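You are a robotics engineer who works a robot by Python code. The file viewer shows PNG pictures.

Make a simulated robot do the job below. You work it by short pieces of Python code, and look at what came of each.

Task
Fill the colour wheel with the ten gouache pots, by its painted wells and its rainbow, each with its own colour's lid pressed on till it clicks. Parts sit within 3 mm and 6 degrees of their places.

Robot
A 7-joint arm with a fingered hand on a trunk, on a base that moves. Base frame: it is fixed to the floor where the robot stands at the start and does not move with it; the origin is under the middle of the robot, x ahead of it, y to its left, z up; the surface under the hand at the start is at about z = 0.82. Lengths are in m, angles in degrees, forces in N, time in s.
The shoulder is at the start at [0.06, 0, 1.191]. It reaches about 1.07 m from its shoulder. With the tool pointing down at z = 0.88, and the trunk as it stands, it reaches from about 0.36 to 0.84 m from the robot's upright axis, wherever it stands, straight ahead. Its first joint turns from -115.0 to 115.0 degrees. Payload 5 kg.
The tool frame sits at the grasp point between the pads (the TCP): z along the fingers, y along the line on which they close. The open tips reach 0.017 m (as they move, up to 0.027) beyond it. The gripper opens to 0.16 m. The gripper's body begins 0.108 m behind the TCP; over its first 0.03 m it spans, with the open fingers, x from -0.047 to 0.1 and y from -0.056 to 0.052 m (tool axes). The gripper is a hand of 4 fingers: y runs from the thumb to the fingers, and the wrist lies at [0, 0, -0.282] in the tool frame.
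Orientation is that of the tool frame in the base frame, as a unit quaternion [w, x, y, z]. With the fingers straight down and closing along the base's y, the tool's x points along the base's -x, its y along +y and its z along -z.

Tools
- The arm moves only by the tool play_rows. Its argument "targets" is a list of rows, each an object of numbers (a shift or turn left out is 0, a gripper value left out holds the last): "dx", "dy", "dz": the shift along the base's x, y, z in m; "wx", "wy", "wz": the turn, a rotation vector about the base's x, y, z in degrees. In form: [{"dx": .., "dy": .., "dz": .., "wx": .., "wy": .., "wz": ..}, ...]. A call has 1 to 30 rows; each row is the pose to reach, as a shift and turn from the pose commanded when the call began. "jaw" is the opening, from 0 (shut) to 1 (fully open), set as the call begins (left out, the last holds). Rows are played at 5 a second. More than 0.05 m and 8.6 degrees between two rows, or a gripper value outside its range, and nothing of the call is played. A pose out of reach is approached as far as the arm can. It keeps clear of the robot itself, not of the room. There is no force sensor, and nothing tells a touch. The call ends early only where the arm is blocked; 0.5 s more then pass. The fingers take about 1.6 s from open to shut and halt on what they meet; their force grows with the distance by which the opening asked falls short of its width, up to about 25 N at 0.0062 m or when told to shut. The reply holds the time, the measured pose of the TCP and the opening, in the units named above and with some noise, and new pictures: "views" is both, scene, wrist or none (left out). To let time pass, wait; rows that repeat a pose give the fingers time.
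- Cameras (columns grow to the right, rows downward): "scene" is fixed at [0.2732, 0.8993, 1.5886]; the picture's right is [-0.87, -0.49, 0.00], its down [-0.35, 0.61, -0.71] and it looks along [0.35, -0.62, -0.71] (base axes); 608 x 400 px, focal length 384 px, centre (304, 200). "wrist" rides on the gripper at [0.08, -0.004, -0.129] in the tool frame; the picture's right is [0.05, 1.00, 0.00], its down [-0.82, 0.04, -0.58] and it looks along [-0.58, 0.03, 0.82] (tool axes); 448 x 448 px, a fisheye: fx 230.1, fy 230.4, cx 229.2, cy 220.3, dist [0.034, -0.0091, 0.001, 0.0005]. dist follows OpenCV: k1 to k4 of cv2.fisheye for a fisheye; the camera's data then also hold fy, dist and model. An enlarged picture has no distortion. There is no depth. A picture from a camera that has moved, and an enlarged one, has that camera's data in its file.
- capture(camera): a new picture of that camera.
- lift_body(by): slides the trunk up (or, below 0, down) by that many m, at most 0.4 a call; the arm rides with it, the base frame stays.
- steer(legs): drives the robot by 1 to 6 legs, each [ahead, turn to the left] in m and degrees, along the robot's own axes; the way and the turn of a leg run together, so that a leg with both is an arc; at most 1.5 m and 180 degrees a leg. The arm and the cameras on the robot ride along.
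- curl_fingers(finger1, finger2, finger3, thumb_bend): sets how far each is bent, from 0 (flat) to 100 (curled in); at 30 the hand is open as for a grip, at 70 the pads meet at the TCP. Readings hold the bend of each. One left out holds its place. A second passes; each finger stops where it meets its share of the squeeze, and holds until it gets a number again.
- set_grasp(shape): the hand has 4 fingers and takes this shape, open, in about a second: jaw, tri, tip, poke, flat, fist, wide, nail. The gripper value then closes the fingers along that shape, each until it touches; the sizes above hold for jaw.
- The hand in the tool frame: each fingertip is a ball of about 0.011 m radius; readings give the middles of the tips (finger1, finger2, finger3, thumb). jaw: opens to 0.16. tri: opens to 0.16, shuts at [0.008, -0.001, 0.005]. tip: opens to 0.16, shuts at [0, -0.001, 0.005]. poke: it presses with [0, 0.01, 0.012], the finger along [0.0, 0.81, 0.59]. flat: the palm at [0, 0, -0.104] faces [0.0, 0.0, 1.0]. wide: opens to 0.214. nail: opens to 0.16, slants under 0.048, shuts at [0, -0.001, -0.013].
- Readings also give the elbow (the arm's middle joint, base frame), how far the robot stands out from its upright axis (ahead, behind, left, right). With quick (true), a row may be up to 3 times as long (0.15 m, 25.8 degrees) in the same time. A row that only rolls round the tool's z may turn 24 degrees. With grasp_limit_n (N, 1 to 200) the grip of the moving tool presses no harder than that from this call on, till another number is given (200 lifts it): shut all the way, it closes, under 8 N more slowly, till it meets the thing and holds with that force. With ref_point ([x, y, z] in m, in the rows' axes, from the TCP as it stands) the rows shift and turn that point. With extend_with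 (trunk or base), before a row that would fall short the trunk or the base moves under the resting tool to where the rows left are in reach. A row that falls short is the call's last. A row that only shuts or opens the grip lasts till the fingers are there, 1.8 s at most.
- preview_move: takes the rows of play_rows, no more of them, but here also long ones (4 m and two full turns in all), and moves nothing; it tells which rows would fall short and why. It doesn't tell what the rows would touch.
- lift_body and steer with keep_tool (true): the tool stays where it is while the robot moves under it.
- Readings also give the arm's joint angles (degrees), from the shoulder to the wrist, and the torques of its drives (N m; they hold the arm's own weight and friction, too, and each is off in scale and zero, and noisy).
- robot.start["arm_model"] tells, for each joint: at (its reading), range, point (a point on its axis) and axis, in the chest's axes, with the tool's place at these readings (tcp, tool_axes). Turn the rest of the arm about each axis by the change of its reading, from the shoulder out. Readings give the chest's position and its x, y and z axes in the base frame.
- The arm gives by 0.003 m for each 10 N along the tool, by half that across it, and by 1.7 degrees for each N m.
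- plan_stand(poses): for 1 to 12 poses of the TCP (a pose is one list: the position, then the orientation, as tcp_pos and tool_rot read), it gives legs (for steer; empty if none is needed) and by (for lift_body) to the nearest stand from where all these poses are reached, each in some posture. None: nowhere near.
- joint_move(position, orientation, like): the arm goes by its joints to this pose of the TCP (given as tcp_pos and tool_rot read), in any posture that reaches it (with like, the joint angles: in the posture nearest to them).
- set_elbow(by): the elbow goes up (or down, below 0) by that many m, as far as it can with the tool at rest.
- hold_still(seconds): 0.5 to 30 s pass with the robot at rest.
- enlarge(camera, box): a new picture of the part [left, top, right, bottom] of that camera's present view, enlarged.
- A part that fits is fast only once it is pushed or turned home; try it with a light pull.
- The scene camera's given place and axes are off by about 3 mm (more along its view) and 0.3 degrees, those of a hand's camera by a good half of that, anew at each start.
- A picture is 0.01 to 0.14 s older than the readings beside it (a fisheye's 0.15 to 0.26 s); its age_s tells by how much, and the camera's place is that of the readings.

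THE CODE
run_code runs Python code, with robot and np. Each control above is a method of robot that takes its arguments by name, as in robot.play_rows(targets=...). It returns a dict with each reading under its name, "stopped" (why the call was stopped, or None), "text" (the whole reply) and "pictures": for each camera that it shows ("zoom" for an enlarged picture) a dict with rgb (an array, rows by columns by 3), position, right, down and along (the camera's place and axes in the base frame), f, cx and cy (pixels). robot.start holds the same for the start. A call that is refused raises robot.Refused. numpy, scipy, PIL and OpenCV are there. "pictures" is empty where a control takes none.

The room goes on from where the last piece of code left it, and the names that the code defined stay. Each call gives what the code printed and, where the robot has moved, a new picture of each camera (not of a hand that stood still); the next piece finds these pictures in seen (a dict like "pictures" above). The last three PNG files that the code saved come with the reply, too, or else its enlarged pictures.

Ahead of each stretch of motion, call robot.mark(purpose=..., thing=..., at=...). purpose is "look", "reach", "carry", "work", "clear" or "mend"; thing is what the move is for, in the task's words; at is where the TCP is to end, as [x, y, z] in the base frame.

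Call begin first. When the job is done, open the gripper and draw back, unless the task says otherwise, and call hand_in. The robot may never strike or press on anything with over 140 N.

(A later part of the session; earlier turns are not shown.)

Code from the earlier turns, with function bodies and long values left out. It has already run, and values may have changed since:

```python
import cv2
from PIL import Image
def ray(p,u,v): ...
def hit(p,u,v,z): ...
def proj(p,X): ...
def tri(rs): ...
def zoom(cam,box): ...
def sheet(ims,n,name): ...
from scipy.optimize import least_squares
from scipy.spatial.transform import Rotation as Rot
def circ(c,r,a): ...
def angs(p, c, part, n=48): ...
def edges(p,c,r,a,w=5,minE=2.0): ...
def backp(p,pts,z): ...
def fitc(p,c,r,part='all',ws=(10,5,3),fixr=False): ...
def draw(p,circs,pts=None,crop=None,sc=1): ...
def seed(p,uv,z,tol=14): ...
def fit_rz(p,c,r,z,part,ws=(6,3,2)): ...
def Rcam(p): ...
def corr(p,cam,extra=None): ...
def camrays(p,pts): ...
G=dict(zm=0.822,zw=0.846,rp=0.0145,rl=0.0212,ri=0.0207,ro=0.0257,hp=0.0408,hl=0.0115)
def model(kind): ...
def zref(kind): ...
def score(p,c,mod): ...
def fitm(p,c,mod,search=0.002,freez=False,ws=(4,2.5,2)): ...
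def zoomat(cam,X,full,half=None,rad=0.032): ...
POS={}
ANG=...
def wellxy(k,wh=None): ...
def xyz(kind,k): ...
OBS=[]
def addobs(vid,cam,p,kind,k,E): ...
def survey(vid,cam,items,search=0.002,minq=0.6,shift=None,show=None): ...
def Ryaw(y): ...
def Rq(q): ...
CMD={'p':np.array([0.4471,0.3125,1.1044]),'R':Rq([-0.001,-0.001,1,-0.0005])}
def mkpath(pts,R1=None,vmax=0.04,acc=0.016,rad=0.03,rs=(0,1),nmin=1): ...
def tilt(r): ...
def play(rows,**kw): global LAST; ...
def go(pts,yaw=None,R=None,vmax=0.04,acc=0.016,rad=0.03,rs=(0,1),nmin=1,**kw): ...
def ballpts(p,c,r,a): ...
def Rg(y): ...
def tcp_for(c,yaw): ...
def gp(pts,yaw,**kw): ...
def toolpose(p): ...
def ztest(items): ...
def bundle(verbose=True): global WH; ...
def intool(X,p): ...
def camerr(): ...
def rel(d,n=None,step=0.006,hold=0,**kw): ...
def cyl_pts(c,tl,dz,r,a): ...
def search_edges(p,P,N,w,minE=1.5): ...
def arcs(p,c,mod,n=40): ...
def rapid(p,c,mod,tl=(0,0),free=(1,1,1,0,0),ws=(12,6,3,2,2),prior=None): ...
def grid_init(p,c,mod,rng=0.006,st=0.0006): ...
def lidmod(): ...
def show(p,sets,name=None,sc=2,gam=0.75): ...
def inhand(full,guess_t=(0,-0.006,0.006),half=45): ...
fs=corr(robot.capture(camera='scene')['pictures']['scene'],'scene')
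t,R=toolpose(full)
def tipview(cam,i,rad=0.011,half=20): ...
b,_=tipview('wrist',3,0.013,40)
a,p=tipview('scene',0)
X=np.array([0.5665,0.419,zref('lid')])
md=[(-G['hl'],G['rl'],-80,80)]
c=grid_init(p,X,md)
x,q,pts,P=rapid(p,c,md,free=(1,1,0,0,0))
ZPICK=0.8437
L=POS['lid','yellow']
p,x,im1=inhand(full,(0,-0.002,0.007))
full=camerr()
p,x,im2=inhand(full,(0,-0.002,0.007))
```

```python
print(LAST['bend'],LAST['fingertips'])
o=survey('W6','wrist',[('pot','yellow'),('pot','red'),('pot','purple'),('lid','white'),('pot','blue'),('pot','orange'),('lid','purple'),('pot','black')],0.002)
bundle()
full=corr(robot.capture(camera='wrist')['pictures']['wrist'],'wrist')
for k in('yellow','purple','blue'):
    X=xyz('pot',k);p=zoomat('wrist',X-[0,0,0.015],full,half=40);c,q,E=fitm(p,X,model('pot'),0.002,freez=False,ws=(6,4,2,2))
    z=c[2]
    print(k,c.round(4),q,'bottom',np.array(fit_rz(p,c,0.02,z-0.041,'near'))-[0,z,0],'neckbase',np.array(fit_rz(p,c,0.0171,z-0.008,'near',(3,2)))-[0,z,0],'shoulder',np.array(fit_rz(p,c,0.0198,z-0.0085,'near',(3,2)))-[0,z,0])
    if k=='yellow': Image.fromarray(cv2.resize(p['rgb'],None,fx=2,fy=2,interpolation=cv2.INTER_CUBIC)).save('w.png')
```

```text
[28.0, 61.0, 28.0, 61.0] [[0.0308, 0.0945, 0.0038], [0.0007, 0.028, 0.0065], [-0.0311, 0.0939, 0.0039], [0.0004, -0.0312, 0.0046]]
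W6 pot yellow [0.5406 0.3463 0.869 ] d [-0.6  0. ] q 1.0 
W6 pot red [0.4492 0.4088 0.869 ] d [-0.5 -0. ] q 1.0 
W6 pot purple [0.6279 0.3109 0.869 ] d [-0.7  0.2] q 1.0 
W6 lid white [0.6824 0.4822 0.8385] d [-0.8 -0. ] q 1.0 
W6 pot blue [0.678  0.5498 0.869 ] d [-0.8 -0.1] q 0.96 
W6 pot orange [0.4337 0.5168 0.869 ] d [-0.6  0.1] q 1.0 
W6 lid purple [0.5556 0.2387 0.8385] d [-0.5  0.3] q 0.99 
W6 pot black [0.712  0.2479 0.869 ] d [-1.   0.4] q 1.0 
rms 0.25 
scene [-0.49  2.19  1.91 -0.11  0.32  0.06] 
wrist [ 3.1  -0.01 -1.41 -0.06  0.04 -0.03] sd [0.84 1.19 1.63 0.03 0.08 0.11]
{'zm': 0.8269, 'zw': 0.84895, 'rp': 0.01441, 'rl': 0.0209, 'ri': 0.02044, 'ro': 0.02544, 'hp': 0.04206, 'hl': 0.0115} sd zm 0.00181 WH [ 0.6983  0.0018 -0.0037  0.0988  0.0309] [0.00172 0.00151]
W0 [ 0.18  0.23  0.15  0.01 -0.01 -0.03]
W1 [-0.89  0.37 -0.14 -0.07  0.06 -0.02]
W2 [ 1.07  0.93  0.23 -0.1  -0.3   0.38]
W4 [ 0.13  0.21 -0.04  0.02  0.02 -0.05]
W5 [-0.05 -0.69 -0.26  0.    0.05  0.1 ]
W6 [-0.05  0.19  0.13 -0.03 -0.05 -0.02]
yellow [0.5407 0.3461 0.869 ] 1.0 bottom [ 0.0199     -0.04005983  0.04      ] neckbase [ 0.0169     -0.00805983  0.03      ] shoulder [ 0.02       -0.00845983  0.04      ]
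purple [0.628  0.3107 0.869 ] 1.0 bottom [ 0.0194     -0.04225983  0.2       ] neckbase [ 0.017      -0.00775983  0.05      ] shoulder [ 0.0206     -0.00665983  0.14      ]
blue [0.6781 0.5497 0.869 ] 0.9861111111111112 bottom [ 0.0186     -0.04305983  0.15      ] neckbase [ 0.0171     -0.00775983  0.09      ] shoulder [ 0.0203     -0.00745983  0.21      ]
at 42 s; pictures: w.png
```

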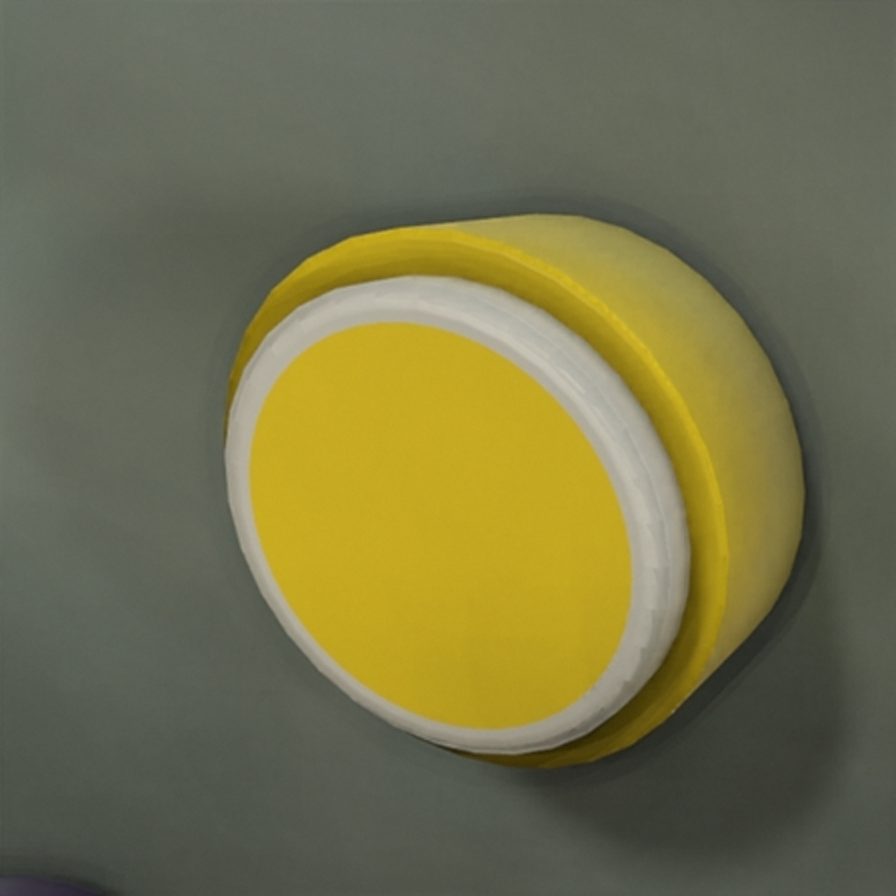

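```python
t,R=toolpose(full)
def toolhit(uv,x):
    o,d=ray(full,*uv);o=R.T@(o-t);d=R.T@d;return (o+d*(x-o[0])/d[0]).round(4)
print('DIP',toolhit((300,206),0.011),'PIP',toolhit((340,243),0.012),'tIP',toolhit((157,200),0.014),'tMCP',toolhit((98,234),0.016),'idle DIP',toolhit((380,174),0.041),'idle PIP',toolhit((399,207),0.042))
def seg(a,b,ra,rb,n=5): return [np.r_[np.array(a)*(1-s)+np.array(b)*s,ra*(1-s)+rb*s] for s in np.linspace(0,1,n)]
def handmodel(op=0.006):
    H=seg((0,0.031+op,0.007),(0,0.050+op,-0.016),0.012,0.013)+seg((0,0.050+op,-0.016),(0,0.064+op,-0.045),0.013,0.014)
    H+=seg((0,-0.033-op,0.005),(0,-0.047-op,-0.022),0.014,0.016)+seg((0,-0.047-op,-0.022),(0,-0.062-op,-0.06),0.016,0.019)
    for x in(-0.03,0.03):
        H+=seg((x,0.085,0.006),(x,0.105,0.001),0.013,0.013)+seg((x,0.105,0.001),(x,0.125,-0.014),0.013,0.013)+seg((x,0.085,0.006),(x,0.085,-0.04),0.013,0.014)
    return np.array(H)
HM=handmodel()
def clearance(tcp,yaw,obst):
    P=Ryaw(yaw).apply(HM[:,:3])+tcp;best=(1,None)
    for name,(c,r,zt) in obst.items():
        dh=np.maximum(np.linalg.norm(P[:,:2]-c,axis=1)-r,0);dv=np.maximum(P[:,2]-zt,0)
        d=(np.hypot(dh,dv)-HM[:,3]).min()
        if d<best[0]: best=(d,name)
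    B=Ryaw(yaw).apply([[-0.065,-0.06,0],[-0.065,0.06,0],[0.11,0.02,0],[0.11,-0.02,0],[-0.045,0.137,0],[0.045,0.137,0],[0,-0.09,0],[-0.015,-0.09,0]])+tcp
    dw=(0.898-0.1*B[:,1]-B[:,0]).min()
    return best if best[0]<dw else (dw,'wall')
ORDER=['yellow','blue','pink','purple','black','teal','white','red','orange','green']
def obstacles(done,skip):
    O={}
    for k in ANG:
        if k in done: O['w'+k]=(wellxy(k),0.021,G['zw']-0.014+0.046)
        elif k!=skip:
            O['p'+k]=(POS['pot',k],0.02,zref('pot'));O['l'+k]=(POS['lid',k],0.021,zref('lid'))
    return O
def table(order,done=()):
    done=list(done)
    for k in order:
        O=obstacles(done,k);print(k)
        O1=dict(O);O1['own']=(POS['pot',k],0.02,zref('pot'))
        for nm,tcp,OO in(('lid ',np.r_[POS['lid',k],0.845],O1),('pot ',np.r_[POS['pot',k],0.872],O),('well',np.r_[wellxy(k),0.881],O)):
            print('  ',nm,' '.join('%4d'%min(99,clearance(tcp,y,OO)[0]*1000) for y in range(-90,91,10)))
        done.append(k)
print('       ',' '.join('%4d'%y for y in range(-90,91,10)));table(ORDER)
```

```text
DIP [ 0.011   0.0466 -0.0129] PIP [ 0.012   0.0592 -0.0485] tIP [ 0.014  -0.039  -0.0184] tMCP [ 0.016  -0.0595 -0.0541] idle DIP [ 0.041   0.0902 -0.0202] idle PIP [ 0.042   0.0745 -0.0599]
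         -90  -80  -70  -60  -50  -40  -30  -20  -10    0   10   20   30   40   50   60   70   80   90
yellow
   lid   -13  -13   -8    0   -6   -4   -5  -12  -12  -12   -4  -12  -12  -12   -2    4  -10  -13  -13
   pot   -13  -12    1   -1   -6    1   18   28   31   32   16    1  -13  -13  -11   -9  -13  -13    0
   well   99   99   99   99   99   99   99   99   99   99   99   99   99   99   99   99   99   99   99
blue
   lid   -13  -13   -2  -13  -13  -12  -12   -7  -12  -12  -12   -5    8    8    0  -13  -13   -7  -13
   pot    -1  -13  -13  -13   -3  -13  -13  -13    0   13   15   16   18   16   14   14   16   15   14
   well   87   80   64   47   30   19   17   24   18   18   28   44   52   52   49   52   61   74   89
pink
   lid     7   13    4   11   28   49   69   84   91   83   75   69   64   55   37   20    9   10    3
   pot    -1   13   16   15   14   14   14   14   15   14   14   14   17   25   28   29   24   21   18
   well  -36  -35  -39  -39  -34  -25  -12    4   24   33   35   26   20    4   -6   -5    2   -6   -4
purple
   lid     5   -4  -13  -13  -11  -11  -13  -13   -4   10   26   38   22    7   -8  -13  -13   -7  -13
   pot     0   15   14   14   14   16   23   29   36   43   44   37   31   27   25   25   28   26   24
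   well   -2   -1    1    7   14   22   29   20   12   13   12    5    0   -2   -2  -12  -13  -13   -3
black
   lid   -72  -72  -75  -75  -70  -61  -48  -31  -13  -12  -13  -13  -15  -19  -20  -18  -19  -22  -22
   pot    18   19    3  -10  -10    1   -8  -10    0   15   14   14   14   16   22   33   44   53   59
   well  -13   -7  -13  -13  -12  -11   -7   -7   -9  -11  -13  -13  -13   -4  -13  -13  -13    0    1
teal
   lid   -13   -9  -12  -13  -13  -12  -12  -12   -4  -12  -12  -10    4   19   32   23   13    5   -1
   pot   -43  -43  -46  -46  -41  -32  -19   -2   16   26   28   19   13    9    8   10    9    6    6
   well  -11  -13  -13  -13   -9   -7  -13  -13   -8    4   17   30   41   43   35   28   24   21   19
white
   lid    -8   -7    7   22   27   36   35   28   22   15    8    3    0   -1   -1    2    7   13   20
   pot    99   99   91   75   60   42   23    9    6   13    7    7   18   35   54   70   86   99   99
   well    3  -13  -13   -7  -10  -13  -11  -12  -13  -13   -6  -11  -13  -13   -5  -13  -13  -13    1
red
   lid   -17  -16  -20  -19  -14   -9    2   14   27   31   22   15   10    9   12   17   13    7    2
   pot    76   80   65   50   35   19    4  -11  -13  -13   -5  -13  -13   -5    9   25   41   56   71
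   well  -30  -29  -33  -32  -27  -18  -12  -13  -13   -3  -13  -13  -13  -13   -5  -13  -13  -13  -11
orange
   lid   -90  -89  -93  -92  -87  -78  -65  -49  -29  -19  -18  -26  -32  -36  -37  -35  -36  -39  -40
   pot    42   47   47   42   36   28   20   16   14   14   16   15   14   14   16   21   29   37   42
   well   -2   -6  -13  -13   -9   -7  -13  -13  -13  -13  -13  -13  -13   -8  -13  -13  -13  -13   -3
green
   lid    99   99   99   99   99   99   99   99   99   99   99   99   99   99   99   99   99   99   99
   pot   -72  -71  -75  -75  -70  -61  -48  -31  -11   -1    0   -9  -15  -18  -19  -18  -18  -22  -22
   well  -13  -13  -13  -13  -12  -13  -12  -13  -13   -4  -13  -13  -13   -2   -2    0    4    4    1
at 42 s; pictures: none, as the robot has not moved
```

```python
def runout(rows,k=2):
    return rows+[dict(rows[-1]) for _ in range(k)]
BIAS=np.array([-0.0010,-0.0003,0.0008])   # camera-derived tool position minus commanded
p,x,_=inhand(full,(0,0.001,0.007));LT=intool(x[:3],p)
tgt=xyz('pot','yellow')+[0,0,0.008+G['hl']]-Ryaw(0).apply(LT)-BIAS
r=play(runout(mkpath([tgt],Ryaw(0),acc=0.01),1));full=camerr();print(r['bend'])
def potmod(): return [(-0.0401,0.0199,-75,75),(-0.0079,0.0170,-65,65)]
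def align_pot(full,k):
    p,x,im=inhand(full,LT,half=48)
    X=xyz('pot',k);c=grid_init(p,X,potmod(),0.003);y,q,pts,P=rapid(p,c,potmod(),free=(1,1,0,0,0),ws=(6,3,2,2))
    y2,q2,pts,P=rapid(p,y[:3],potmod(),ws=(3,2,2))
    print('   pot',y[:3].round(4),round(q,2),'free z',y2[:3].round(4),round(q2,2),'pot-lid mm',((y-x)[:3]*1000).round(2),((y2-x)[:3]*1000).round(2))
    return x,y,y2,show(p,[(P,(0,255,255)),(pts,(255,0,255))],sc=1.5),im
x,y,y2,a,b=align_pot(full,'yellow');sheet([a,b],2,'w.png')
fs=corr(robot.capture(camera='scene')['pictures']['scene'],'scene');p=zoomat('scene',xyz('pot','yellow'),fs);Image.fromarray(cv2.resize(p['rgb'],None,fx=2,fy=2,interpolation=cv2.INTER_CUBIC)).save('s.png')
```

```text
lid top [0.5619 0.4248 0.8823] tool [0.14 0.73 7.87] q 0.98 | free tilt: tool [0.14 0.57 7.88] [0.8 0.3] 0.98
t 43.2 tcp [0.5425, 0.3462, 0.8961] err [0.3 0.6 0.6] rerr [-0.46 -0.    0.11] w 0.0363 f [0.0007 0.028  0.0065] th [ 0.0004 -0.0312  0.0046] 
   tq [-1.96, -23.83, 1.29, -6.61, 0.06, 0.02, 0.02] 
   cam-derived err [-1.22 -0.99  0.21] [-0.54 -0.05  0.13]
[27.0, 61.0, 27.0, 61.0]
   lid top [0.5409 0.3452 0.8877] tool [0.1 0.6 8. ] q 1.0 | free tilt: tool [0.08 0.52 8.06] [ 0.4 -0.1] 0.99
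   pot [0.542  0.3451 0.869 ] 0.57 free z [0.542  0.3451 0.8691] 0.56 pot-lid mm [  1.11  -0.12 -18.78] [  1.05  -0.12 -18.6 ]
at 43 s; pictures: scene, wrist, w.png, s.png
```

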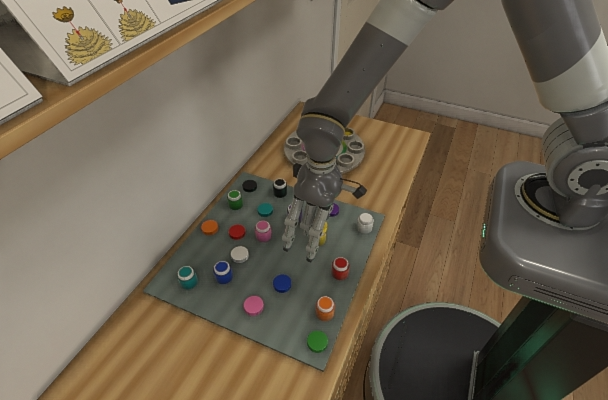

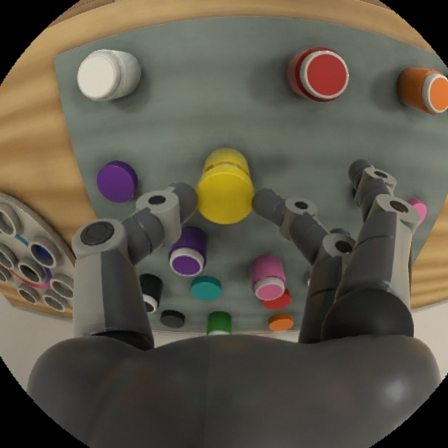

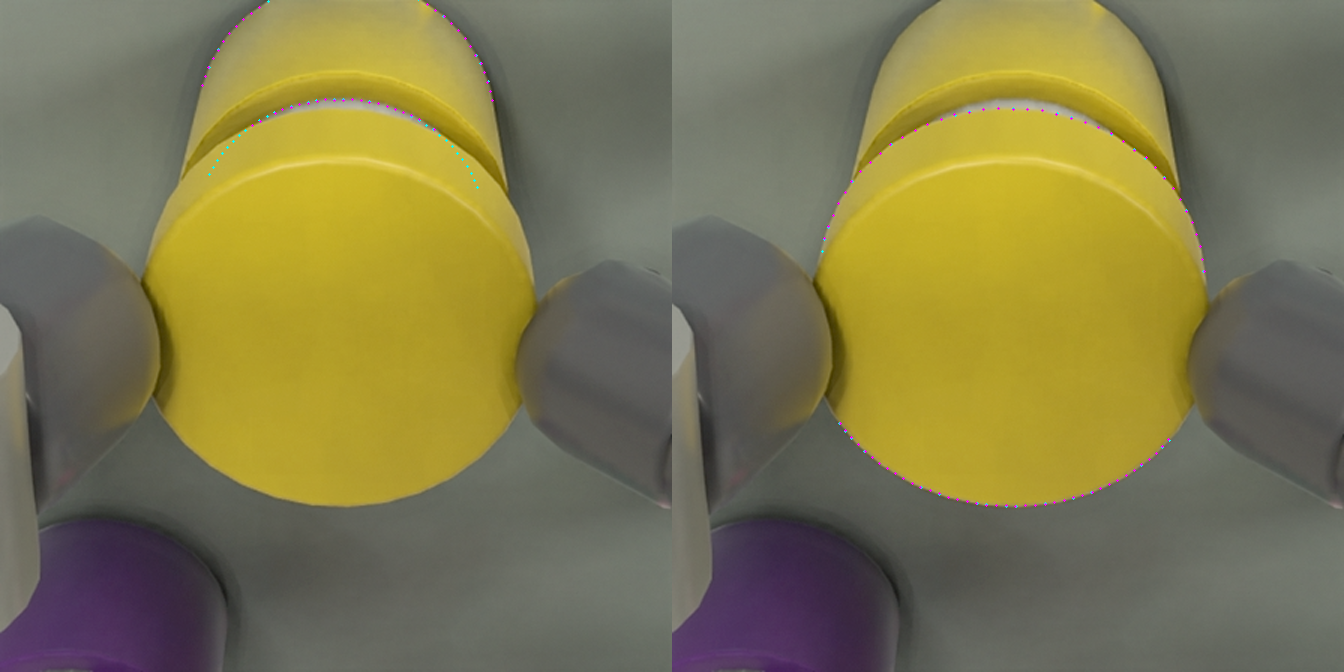

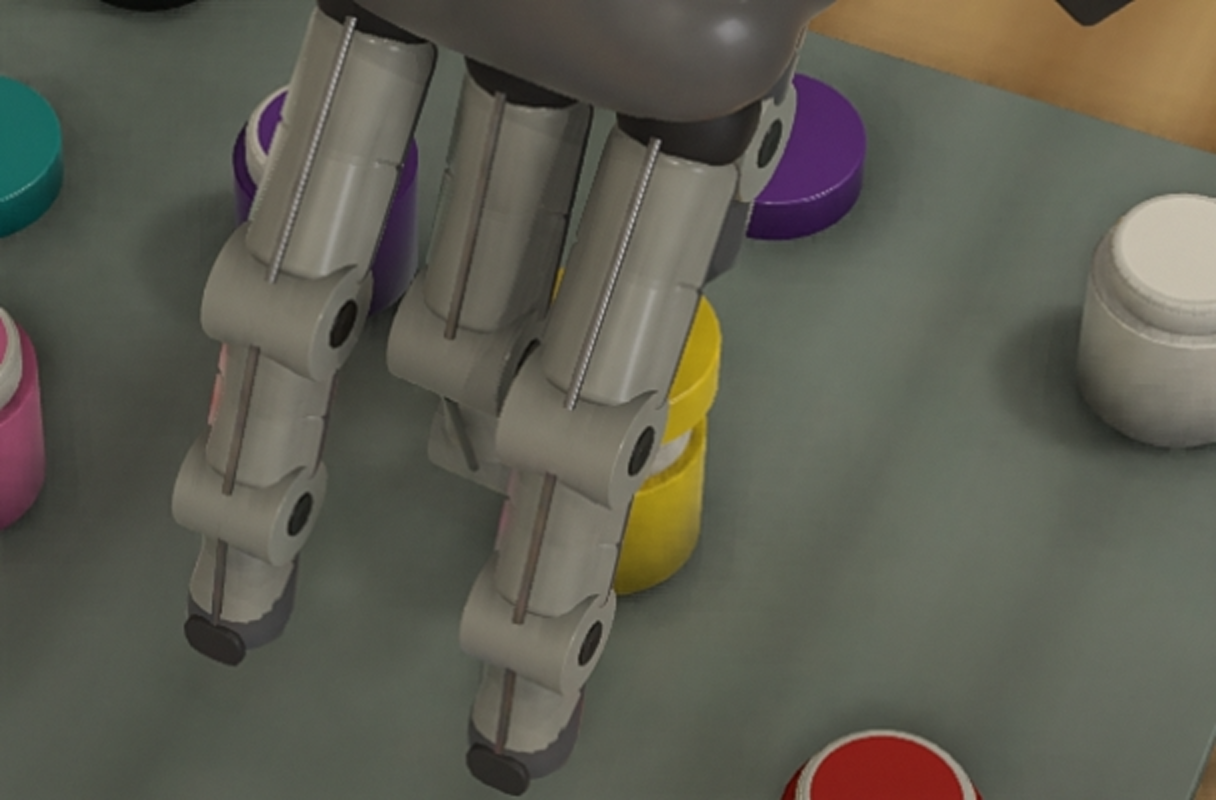

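```python
def inhand(full,guess_t=(0,0.0,0.007),half=52,up=0.012,pr=True):
    t,R=toolpose(full);X=t+R@np.array(guess_t);p=zoomat('wrist',X-[0,0,up],full,half=half)
    c=grid_init(p,X,lidmod(),0.004);x,q,pts,P=rapid(p,c,lidmod(),ws=(6,4,3,2,2));x2,q2,pts,P=rapid(p,x[:3],lidmod(),free=(1,1,1,1,1),ws=(3,2,2),prior=np.array([1,1,1,0.03,0.03]))
    if pr: print('   lid top',x[:3].round(4),'tool',(intool(x[:3],p)*1000).round(2),'q',round(q,2),'| free tilt: tool',(intool(x2[:3],p)*1000).round(2),np.degrees(x2[3:]).round(1),round(q2,2))
    return p,x,show(p,[(P,(0,255,255)),(pts,(255,0,255))],sc=1.5)
def potmod(): return [(-0.0401,0.0199,-75,75)]
def align_pot(full,k,guess=None):
    p,x,im=inhand(full,LT if guess is None else guess)
    X=xyz('pot',k);c=grid_init(p,X,potmod(),0.003);y,q,pts,P=rapid(p,c,potmod(),free=(1,1,0,0,0),ws=(6,3,2,2))
    y2,q2,pts,P=rapid(p,y[:3],potmod(),ws=(3,2,2))
    print('   pot',y[:3].round(4),round(q,2),'free z',y2[:3].round(4),round(q2,2),'pot-lid mm',((y-x)[:3]*1000).round(2),((y2-x)[:3]*1000).round(2))
    return x,y,y2,show(p,[(P,(0,255,255)),(pts,(255,0,255))],sc=1.5),im
def sceneview(X,name='s.png',sc=2):
    fs=corr(robot.capture(camera='scene')['pictures']['scene'],'scene');p=zoomat('scene',X,fs);im=cv2.resize(p['rgb'][50:350,154:454],None,fx=sc,fy=sc,interpolation=cv2.INTER_CUBIC)
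    if name: Image.fromarray(im).save(name)
    return p,im
robot.mark(purpose='work',thing='yellow lid onto the yellow pot',at=[*POS['pot','yellow'].round(3),0.877])
r=play([dict(dx=0.0011,dy=-0.0001,dz=z) for z in(-0.003,-0.006,-0.009,-0.012,-0.0145,-0.0155,-0.0155)]);full=camerr();print(r['bend'])
x,y,y2,a,b=align_pot(full,'yellow');sheet([a,b],2,'w.png');_=sceneview(xyz('pot','yellow'))
```

```text
t 44.9 tcp [0.5425, 0.3455, 0.8818] err [-0.8 -0.   1.8] rerr [-0.57 -0.    0.23] w 0.0364 f [0.0007 0.028  0.0065] th [ 0.0004 -0.0312  0.0046] 
   tq [-1.62, -23.29, 1.24, -5.66, 0.11, -0.22, 0.02] 
   cam-derived err [-0.29  1.2   0.45] [-0.5   0.06  0.27]
[27.0, 61.0, 27.0, 61.0]
   lid top [0.5425 0.3474 0.8734] tool [0.54 0.76 7.11] q 0.9 | free tilt: tool [0.53 0.77 7.58] [ 0.  -1.5] 0.92
   pot [0.5422 0.3476 0.869 ] 1.0 free z [0.5423 0.3476 0.8683] 1.0 pot-lid mm [-0.35  0.15 -4.42] [-0.15  0.15 -5.1 ]
at 45 s; pictures: scene, wrist, w.png, s.png
```

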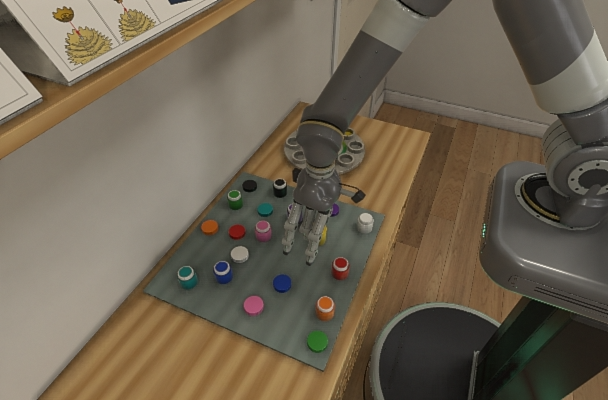

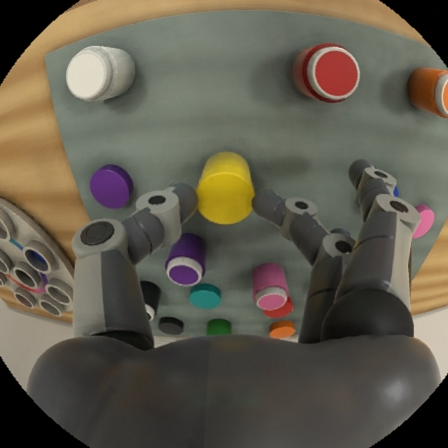

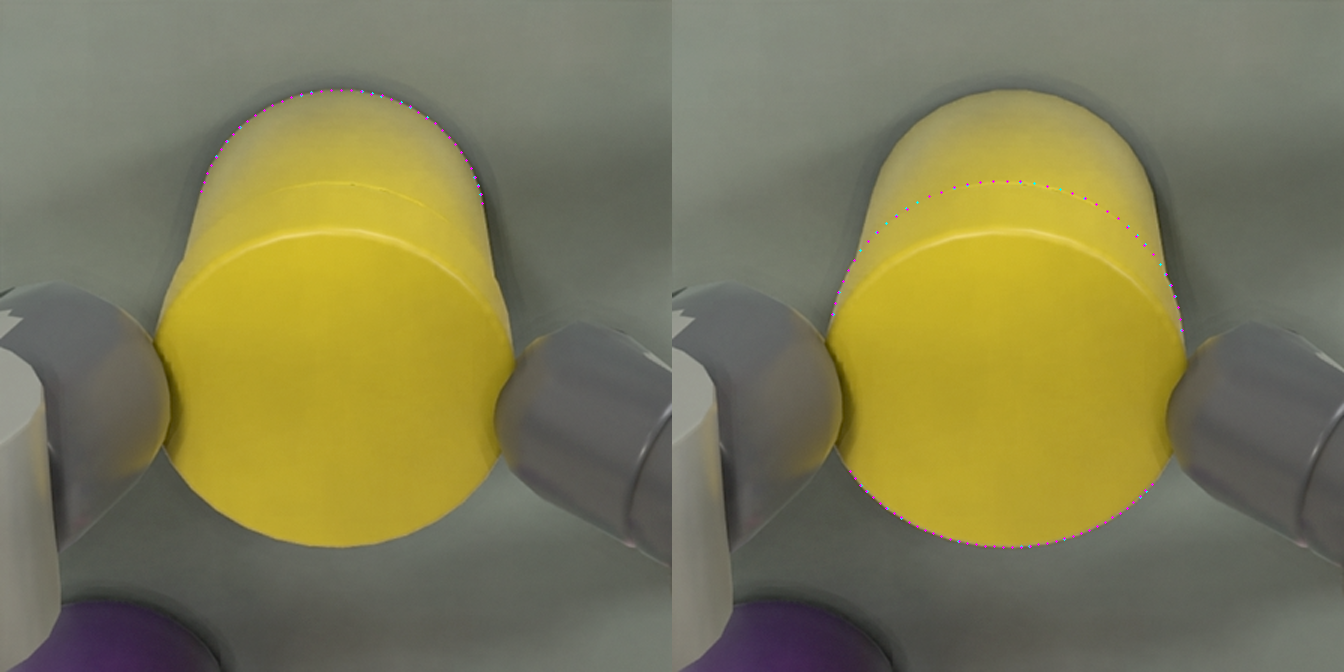

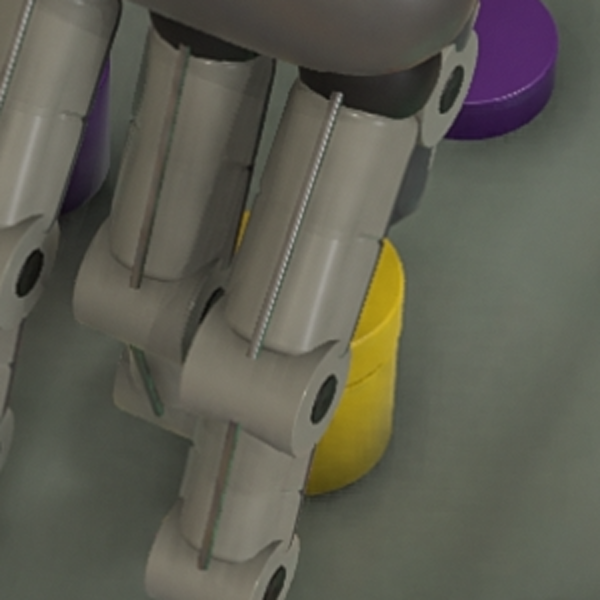

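```python
def jointfit(p,c,H,free=(1,1,1,0,0,1),ws=(8,4,3,2,2),prior=None):
    # x,y,z of the lid top, two tilts, H = lid top above the pot's bottom
    x=np.r_[c,0,0,H].astype(float);fr=np.array(free,bool);x00=x.copy()
    for w in ws:
        a0=np.arctan2(p['position'][1]-x[1],p['position'][0]-x[0]);A=lambda lo,hi,n:a0+np.radians(np.linspace(lo,hi,n))
        def f(x,da=0):
            c,tl=x[:3],x[3:5]
            return proj(p,np.vstack([cyl_pts(c,tl,-0.0003,G['rl'],A(122,238,48)+da),cyl_pts(c,tl,-G['hl'],G['rl'],np.r_[A(-84,-66,8),A(66,84,8)]+da),cyl_pts(c,tl,-x[5]+0.002,0.0199,A(-78,78,56)+da)]))
        P=f(x);T=f(x,0.01)-P;N=np.stack([T[:,1],-T[:,0]],1);N/=np.linalg.norm(N,axis=1)[:,None]
        pts,ok=search_edges(p,P,N,w)
        def res(q):
            y=x.copy();y[fr]=q;e=((f(y)-pts)*N).sum(1)[ok]
            return e if prior is None else np.r_[e,((y-x00)/prior)[fr]*0.5]
        s=least_squares(res,x[fr],loss='cauchy',f_scale=max(0.5,w/5),x_scale=np.array([1e-3]*3+[0.02]*2+[1e-3])[fr]);x[fr]=s.x
    good=np.abs(s.fun[:ok.sum()])<1.0
    return x,good.sum()/len(P),pts[ok][good],f(x)
def height(full,guess=None,H=0.046):
    p,x,im=inhand(full,LT if guess is None else guess,pr=False)
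    y,q,pts,P=jointfit(p,x[:3],H)
    print('   H %.2f q %.2f'%(y[5]*1000,q),'lid top',y[:3].round(4),'tool',(intool(y[:3],p)*1000).round(2))
    return p,y,show(p,[(P,(0,255,255)),(pts,(255,0,255))],sc=1.5)
p,y,a=height(full)
r=rel([0,0,-0.004],n=2,hold=1);full=camerr();p,y,b=height(full,intool(y[:3],p))
r=rel([0,0,-0.005],n=3,hold=2,grasp_limit_n=25);full=camerr();p,y,c=height(full,intool(y[:3],p));print(r['bend'])
sheet([a,b,c],3,'w.png');_=sceneview(xyz('pot','yellow'))
```

```text
H 47.84 q 0.97 lid top [0.5426 0.3475 0.8733] tool [0.44 0.83 7.2 ]
t 45.5 tcp [0.5439, 0.3469, 0.8791] err [0.6 1.4 3.1] rerr [-0.57 -0.11  0.23] w 0.0364 f [0.0007 0.028  0.0065] th [ 0.0004 -0.0312  0.0046] 
   tq [-1.06, -21.65, 1.57, -5.04, 0.06, -0.4, 0.02] 
   cam-derived err [-1.86 -0.79  3.55] [-0.48 -0.08  0.1 ]
   H 45.96 q 0.97 lid top [0.5411 0.3455 0.8731] tool [0.4  0.76 6.5 ]
t 46.6 tcp [0.5432, 0.3454, 0.8771] err [-0.1 -0.1  6.1] rerr [-0.11 -0.    0.11] w 0.0372 f [0.0001 0.0284 0.005 ] th [-0.0006 -0.0299  0.0031] 
   tq [-1.21, -18.66, 2.1, -4.31, 0.2, -0.62, -0.06] 
   cam-derived err [-0.45  0.11  5.51] [-0.23 -0.04  0.05]
   H 45.72 q 0.97 lid top [0.5423 0.347  0.8724] tool [0.59 1.32 4.17]
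[27.0, 62.0, 27.0, 61.0]
at 47 s; pictures: scene, wrist, s.png
```

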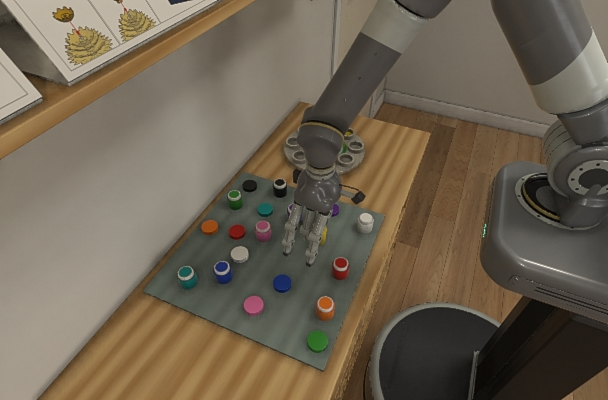

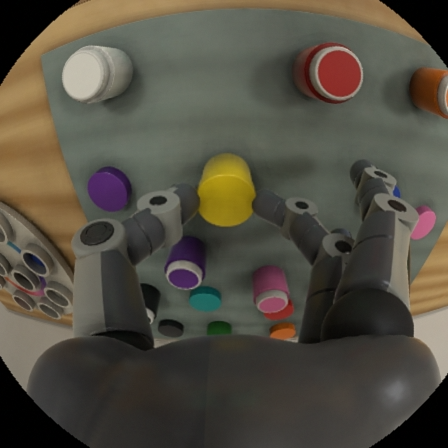

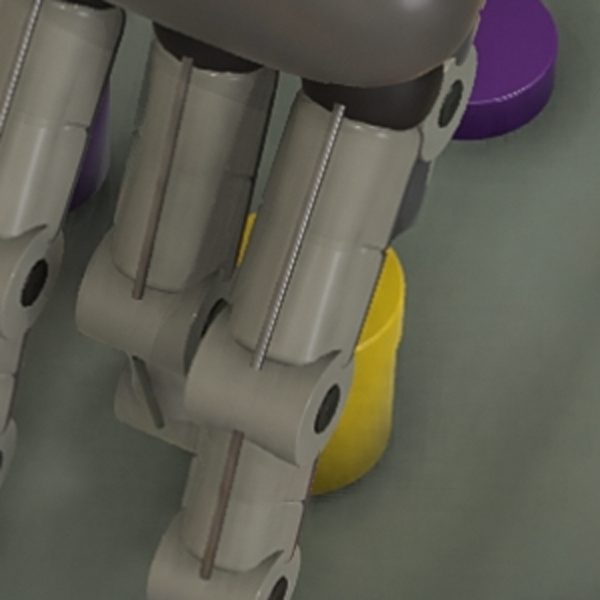

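```python
r=rel([0,0,-0.004],n=2,hold=1);full=camerr();p,y,a=height(full,intool(y[:3],p))
robot.mark(purpose='work',thing='light pull on the yellow lid',at=[*POS['pot','yellow'].round(3),0.90])
r=play([dict(dz=z) for z in(0.004,0.009,0.014,0.020,0.027,0.033,0.036,0.036)],grasp_limit_n=12);full=camerr();p,y,b=height(full,intool(y[:3],p));print(r['bend'])
sheet([a,b],2,'w.png');_=sceneview(xyz('pot','yellow'))
```

```text
t 47.4 tcp [0.5439, 0.3461, 0.8758] err [0.6 0.6 8.8] rerr [ 0.   -0.11  0.11] w 0.0382 f [0.0001 0.0268 0.0043] th [-0.0006 -0.0299  0.0031] 
   tq [-1.2, -15.74, 1.91, -3.74, 0.13, -0.76, -0.02] 
   cam-derived err [-1.07 -0.13  8.06] [0.04 0.01 0.23]
   H 45.75 q 0.98 lid top [0.5416 0.3465 0.8723] tool [0.65 1.1  2.83]
t 49.2 tcp [0.5422, 0.345, 0.906] err [-1.1 -0.5  3. ] rerr [-0.11  0.11  0.23] w 0.0368 f [-0.001   0.0276  0.0052] th [ 0.0006 -0.0308  0.004 ] 
   tq [-1.24, -24.06, 2.02, -7.05, 0.13, -0.02, -0.03] 
   cam-derived err [-1.39  0.15  1.14] [-0.15  0.15  0.17]
   H 44.56 q 0.74 lid top [0.5406 0.3461 0.9002] tool [1.37 0.41 4.03]
[27.0, 61.0, 27.0, 61.0]
at 49 s; pictures: scene, wrist, w.png, s.png
```

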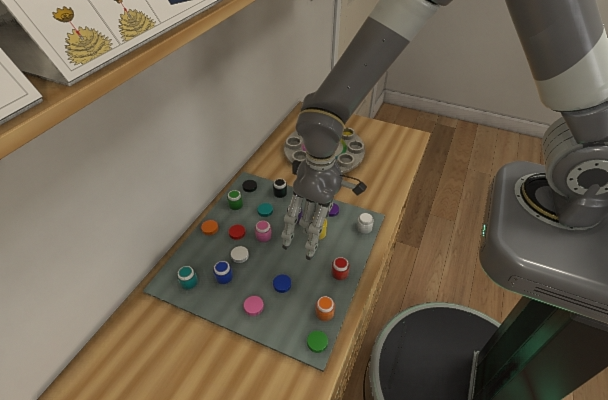

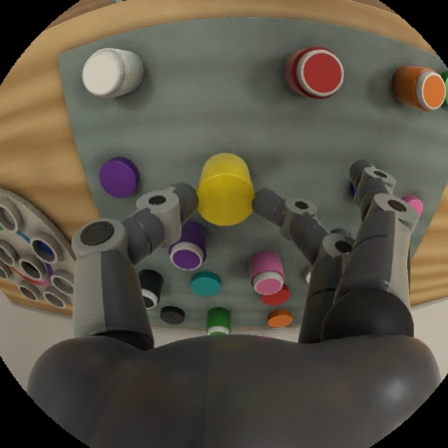

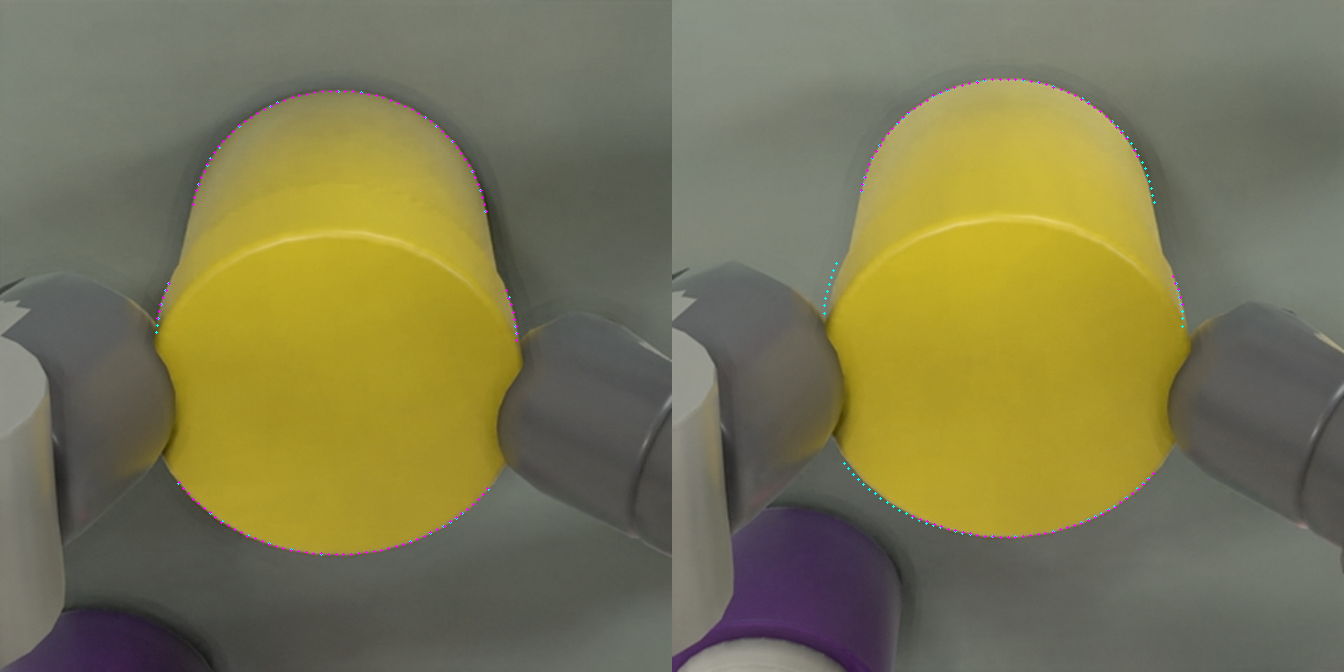

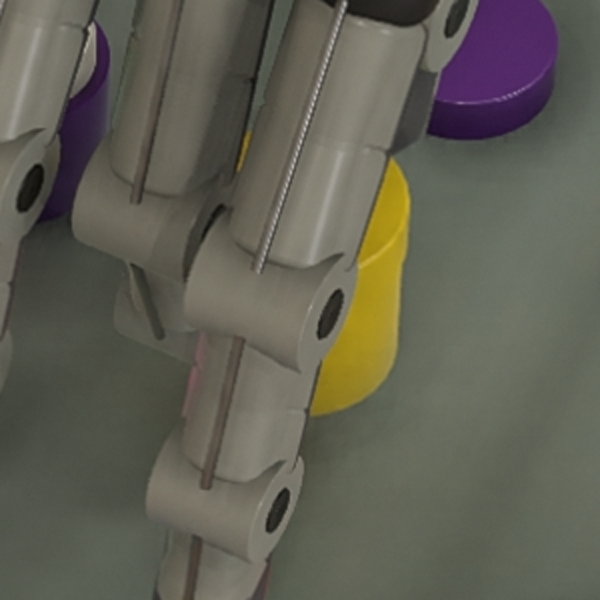

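```python
HT=0.0457
def held(full,guess,pr=True):
    t,R=toolpose(full);X=t+R@np.array(guess);p=zoomat('wrist',X-[0,0,0.02],full,half=56)
    c=grid_init(p,X,[(-0.0003,G['rl'],122,238),(-HT+0.002,0.0199,-78,78)],0.004)
    y,q,pts,P=jointfit(p,c,HT,free=(1,1,1,1,1,0),ws=(14,10,6,4,3,2,2),prior=np.array([1,1,0.003,0.1,0.1,1]))
    bot=cyl_pts(y[:3],y[3:5],-HT,0,np.zeros(1))[0]
    if pr: print('   held: top',y[:3].round(4),'tool',(intool(y[:3],p)*1000).round(2),'tilt',np.degrees(y[3:5]).round(2),'bottom',bot.round(4),'q %.2f'%q)
    return p,y,bot,[(P,(0,255,255)),(pts,(255,0,255))]
p,y,bot,s_=held(full,(0.001,0.0005,0.004));show(p,s_,'w.png',1.5)
fs=corr(robot.capture(camera='scene')['pictures']['scene'],'scene');t,R=toolpose(full)
p=corr(zoom('scene',[250,90,400,220]),'scene');sets=[]
for z in(-0.11,-0.14,-0.17,-0.2,-0.23,-0.282):
    sets.append((proj(p,t+np.array([[x,0,z] for x in np.arange(-0.08,0.0801,0.01)])@R.T),(255,255,0)))
    sets.append((proj(p,t+np.array([[x,-0.04,z] for x in np.arange(-0.08,-0.02,0.01)])@R.T),(255,0,0)))
show(p,sets,'s.png',2)
def handmodel(idle,op=0.006):
    H=seg((0,0.029+op,0.007),(0,0.047+op,-0.013),0.011,0.012)+seg((0,0.047+op,-0.013),(0,0.060+op,-0.048),0.012,0.013)
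    H+=seg((0,-0.032-op,0.005),(0,-0.040-op,-0.018),0.013,0.015)+seg((0,-0.040-op,-0.018),(0,-0.060-op,-0.054),0.015,0.018)
    for x in(-0.03,0.03):
        if idle in('out','both'): H+=seg((x,0.124,-0.013),(x,0.108,-0.035),0.012,0.012)+seg((x,0.108,-0.035),(x,0.08,-0.065),0.012,0.013)
        if idle in('in','both'): H+=seg((x,0.094,0.005),(x,0.090,-0.02),0.012,0.012)+seg((x,0.09,-0.02),(x,0.075,-0.06),0.012,0.013)
        if idle=='both': H+=seg((x,0.094,0.005),(x,0.124,-0.013),0.012,0.012)
    return np.array(H)
HMS={'lid':handmodel('out'),'pot':handmodel('in',0),'well':handmodel('both')}
YAWS=np.arange(-60,91,5)
def clr(kind,k,yaw,c,r,zt):
    H=HMS[kind];tcp={'lid':np.r_[POS['lid',k],0.845],'pot':np.r_[POS['pot',k],0.874],'well':np.r_[wellxy(k),0.882]}[kind]
    P=Ryaw(yaw).apply(H[:,:3])+tcp
    return (np.hypot(np.maximum(np.linalg.norm(P[:,:2]-c,axis=1)-r,0),np.maximum(P[:,2]-zt,0))-H[:,3]).min()
def wallclr(kind,k,yaw):
    c=wellxy(k) if kind=='well' else POS[kind,k]
    B=Ryaw(yaw).apply([[-0.05,-0.06,0],[-0.05,0.06,0],[0.11,0.02,0],[0.11,-0.02,0],[-0.043,0.137,0],[0.043,0.137,0],[0.015,-0.085,0],[-0.015,-0.085,0]])[:,:2]+c
    return (0.898-0.097*B[:,1]-B[:,0]).min()
KS=list(ANG)
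def build():
    global CL,WL
    CL={};WL={}
    for k in KS:
        for kind in HMS:
            WL[kind,k]=np.array([wallclr(kind,k,y) for y in YAWS])
            for j in KS:
                if kind=='well':
                    if j!=k: CL[kind,k,j]=np.array([clr(kind,k,y,wellxy(j),0.021,0.881) for y in YAWS])
                elif j!=k or kind=='lid':
                    a=np.array([clr(kind,k,y,POS['pot',j],0.02,zref('pot')) for y in YAWS])
                    if j!=k: a=np.minimum(a,[clr(kind,k,y,POS['lid',j],0.021,zref('lid'))+0.004 for y in YAWS])
                    CL[kind,k,j]=a
build()
def prof(kind,k,done):
    a=WL[kind,k]+0.012
    for j in KS:
        if (kind,k,j) in CL and ((j in done)==(kind=='well')): a=np.minimum(a,CL[kind,k,j])
    return a
from functools import lru_cache
def bestyaw(kind,k,done):
    a=np.minimum(prof(kind,k,done),0.012)-np.abs(YAWS-10)*0.00004;i=a.argmax();return a[i],YAWS[i],prof(kind,k,done)[i]
@lru_cache(None)
def plan(done):
    if len(done)==10: return (0,())
    best=(-1e9,None)
    for k in KS:
        if k in done: continue
        s=sum(-np.exp(-bestyaw(kind,k,done)[0]/0.003) for kind in HMS);n=plan(frozenset(done|{k}))
        if s+n[0]>best[0]: best=(s+n[0],(k,)+n[1])
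    return best
s,order=plan(frozenset({'yellow'}));print(s,order);done={'yellow'}
for k in order:
    print(k,[(kind,int(bestyaw(kind,k,done)[1]),round(bestyaw(kind,k,done)[2]*1000)) for kind in HMS]);done.add(k)
```

```text
held: top [0.5414 0.3467 0.8992] tool [0.55 0.99 4.98] tilt [-0.85  0.18] bottom [0.5412 0.346  0.8535] q 0.97
-0.5878371998760114 ('green', 'white', 'teal', 'orange', 'red', 'pink', 'purple', 'black', 'blue')
green [('lid', -30, 12), ('pot', 10, 23), ('well', 10, 14)]
white [('lid', -60, 12), ('pot', 10, 30), ('well', 20, 12)]
teal [('lid', -35, 13), ('pot', 10, 36), ('well', 35, 13)]
orange [('lid', 5, 14), ('pot', 10, 39), ('well', -10, 18)]
red [('lid', -15, 20), ('pot', 10, 66), ('well', 10, 27)]
pink [('lid', 10, 20), ('pot', 10, 18), ('well', 35, 13)]
purple [('lid', 10, 39), ('pot', 10, 50), ('well', 10, 14)]
black [('lid', 10, 27), ('pot', 10, 118), ('well', 30, 14)]
blue [('lid', 10, 93), ('pot', 10, 123), ('well', 10, 14)]
at 49 s; pictures: w.png, s.png
```

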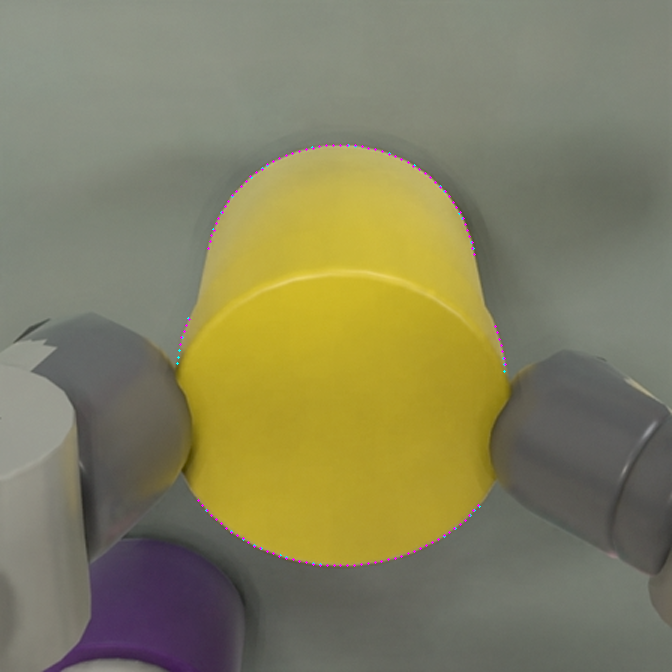

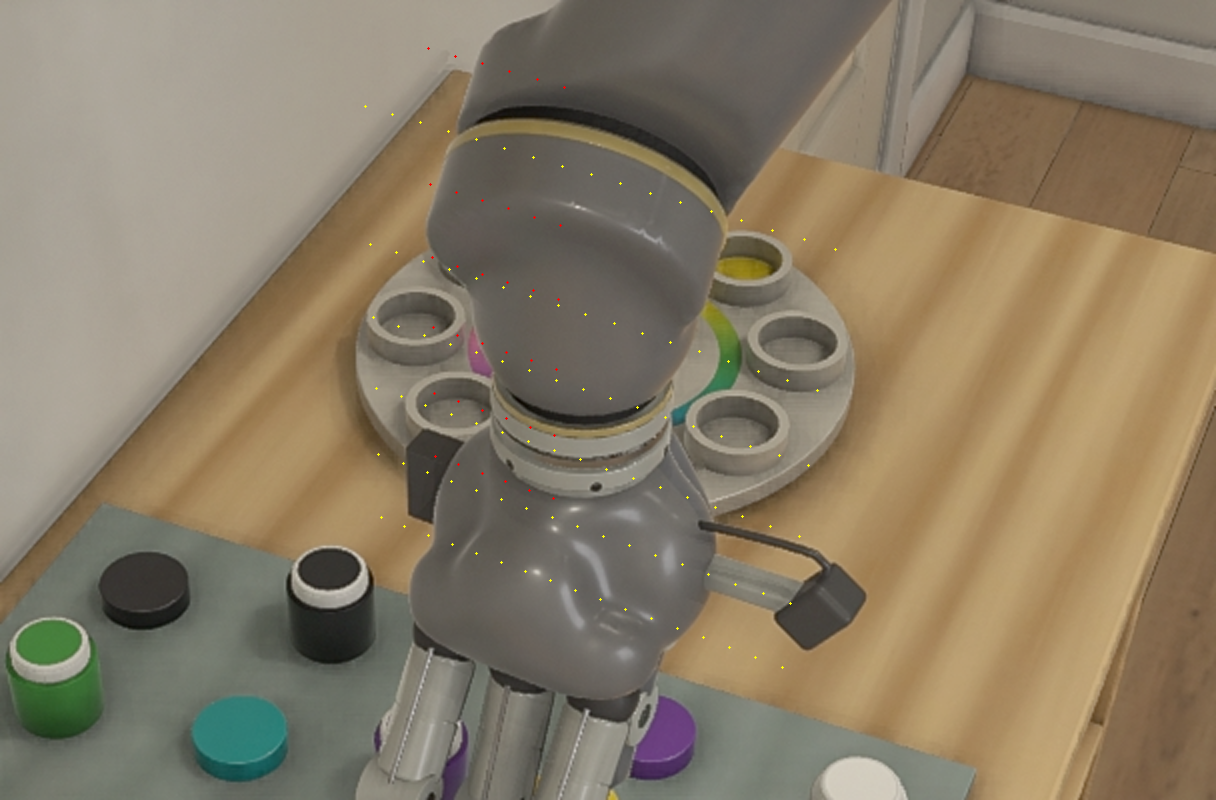

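```python
def carry_to_well(k,yaw,y,bot,p,lean=0,zc=0.882,via=()):
    t,R=toolpose(p);bt=R.T@(bot-t)
    R1=Rlean(yaw,lean)
    tgt=np.r_[wellxy(k),G['zw']+0.005]-R1.apply(bt)-BIAS
    c=CMD['p'];h=zc-(G['zw']+0.005)+tgt[2]
    pts=[[c[0],c[1],h]]+[[v[0],v[1],h] for v in via]+[[tgt[0],tgt[1],h],tgt]
    if h-c[2]<0.004: pts=pts[1:]
    rows=runout(mkpath(pts,R1,acc=0.012,rad=0.02,rs=(0.08,0.85)),1)
    pv=robot.preview_move(targets=rows)['text'].split('\n')[0]
    assert pv.startswith('every row'),pv
    return play(rows)
def Rlean(yaw,lean=0): return Ryaw(yaw)*Rot.from_euler('y',lean,degrees=True)
def wellmod(): return [(0,G['ro'],-100,100),(0,G['ri'],-60,60)]
def align_well(full,k,guess,others=()):
    p,y,bot,sets=held(full,guess)
    X=xyz('well',k);c=grid_init(p,X,wellmod(),0.003,0.0004);w,q,pts,P=rapid(p,c,wellmod(),free=(1,1,0,0,0),ws=(4,3,2,2))
    w2,q2,pts,P=rapid(p,w[:3],wellmod(),ws=(3,2,2))
    print('   well',w[:3].round(4),'vs map',((w[:3]-X)*1000).round(1),'q %.2f'%q,'free z',w2[:3].round(4),'q %.2f'%q2,'well-bottom mm',((w[:3]-bot)*1000).round(2),((w2[:3]-bot)*1000).round(2))
    return p,y,bot,w[:3],w2[:3],show(p,sets+[(P,(0,255,0)),(pts,(255,0,0))],sc=2)
robot.mark(purpose='carry',thing='yellow pot to the yellow well',at=[*wellxy('yellow').round(3),0.885])
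p,y,bot,_=held(full,(0.0005,0.001,0.005),pr=False);GT=intool(y[:3],p)
r=carry_to_well('yellow',0,y,bot,p);full=camerr()
p,y,bot,w,w2,im=align_well(full,'yellow',GT);Image.fromarray(im).save('w.png');_=sceneview(xyz('well','yellow'))
```

```text
t 52.8 tcp [0.6628, -0.0906, 0.9052] err [-0.6 -0.5  1.3] rerr [-0.23  0.11  0.23] w 0.0364 f [-0.001   0.0276  0.0052] th [ 0.0006 -0.0308  0.004 ] 
   tq [-1.51, -34.11, 2.01, -9.19, 0.26, -0.14, 0.03] 
   cam-derived err [-0.61 -1.69  0.08] [-0.33  0.06  0.12]
   held: top [ 0.6625 -0.0907  0.8985] tool [0.22 1.1  5.44] tilt [-1.33  0.2 ] bottom [ 0.6624 -0.0918  0.8529] q 0.95
   well [ 0.6649 -0.0916  0.8489] vs map [ 3.1 -1.6  0. ] q 0.60 free z [ 0.665  -0.0916  0.8485] q 0.61 well-bottom mm [ 2.54  0.16 -3.91] [ 2.68  0.15 -4.35]
at 53 s; pictures: scene, wrist, w.png, s.png
```

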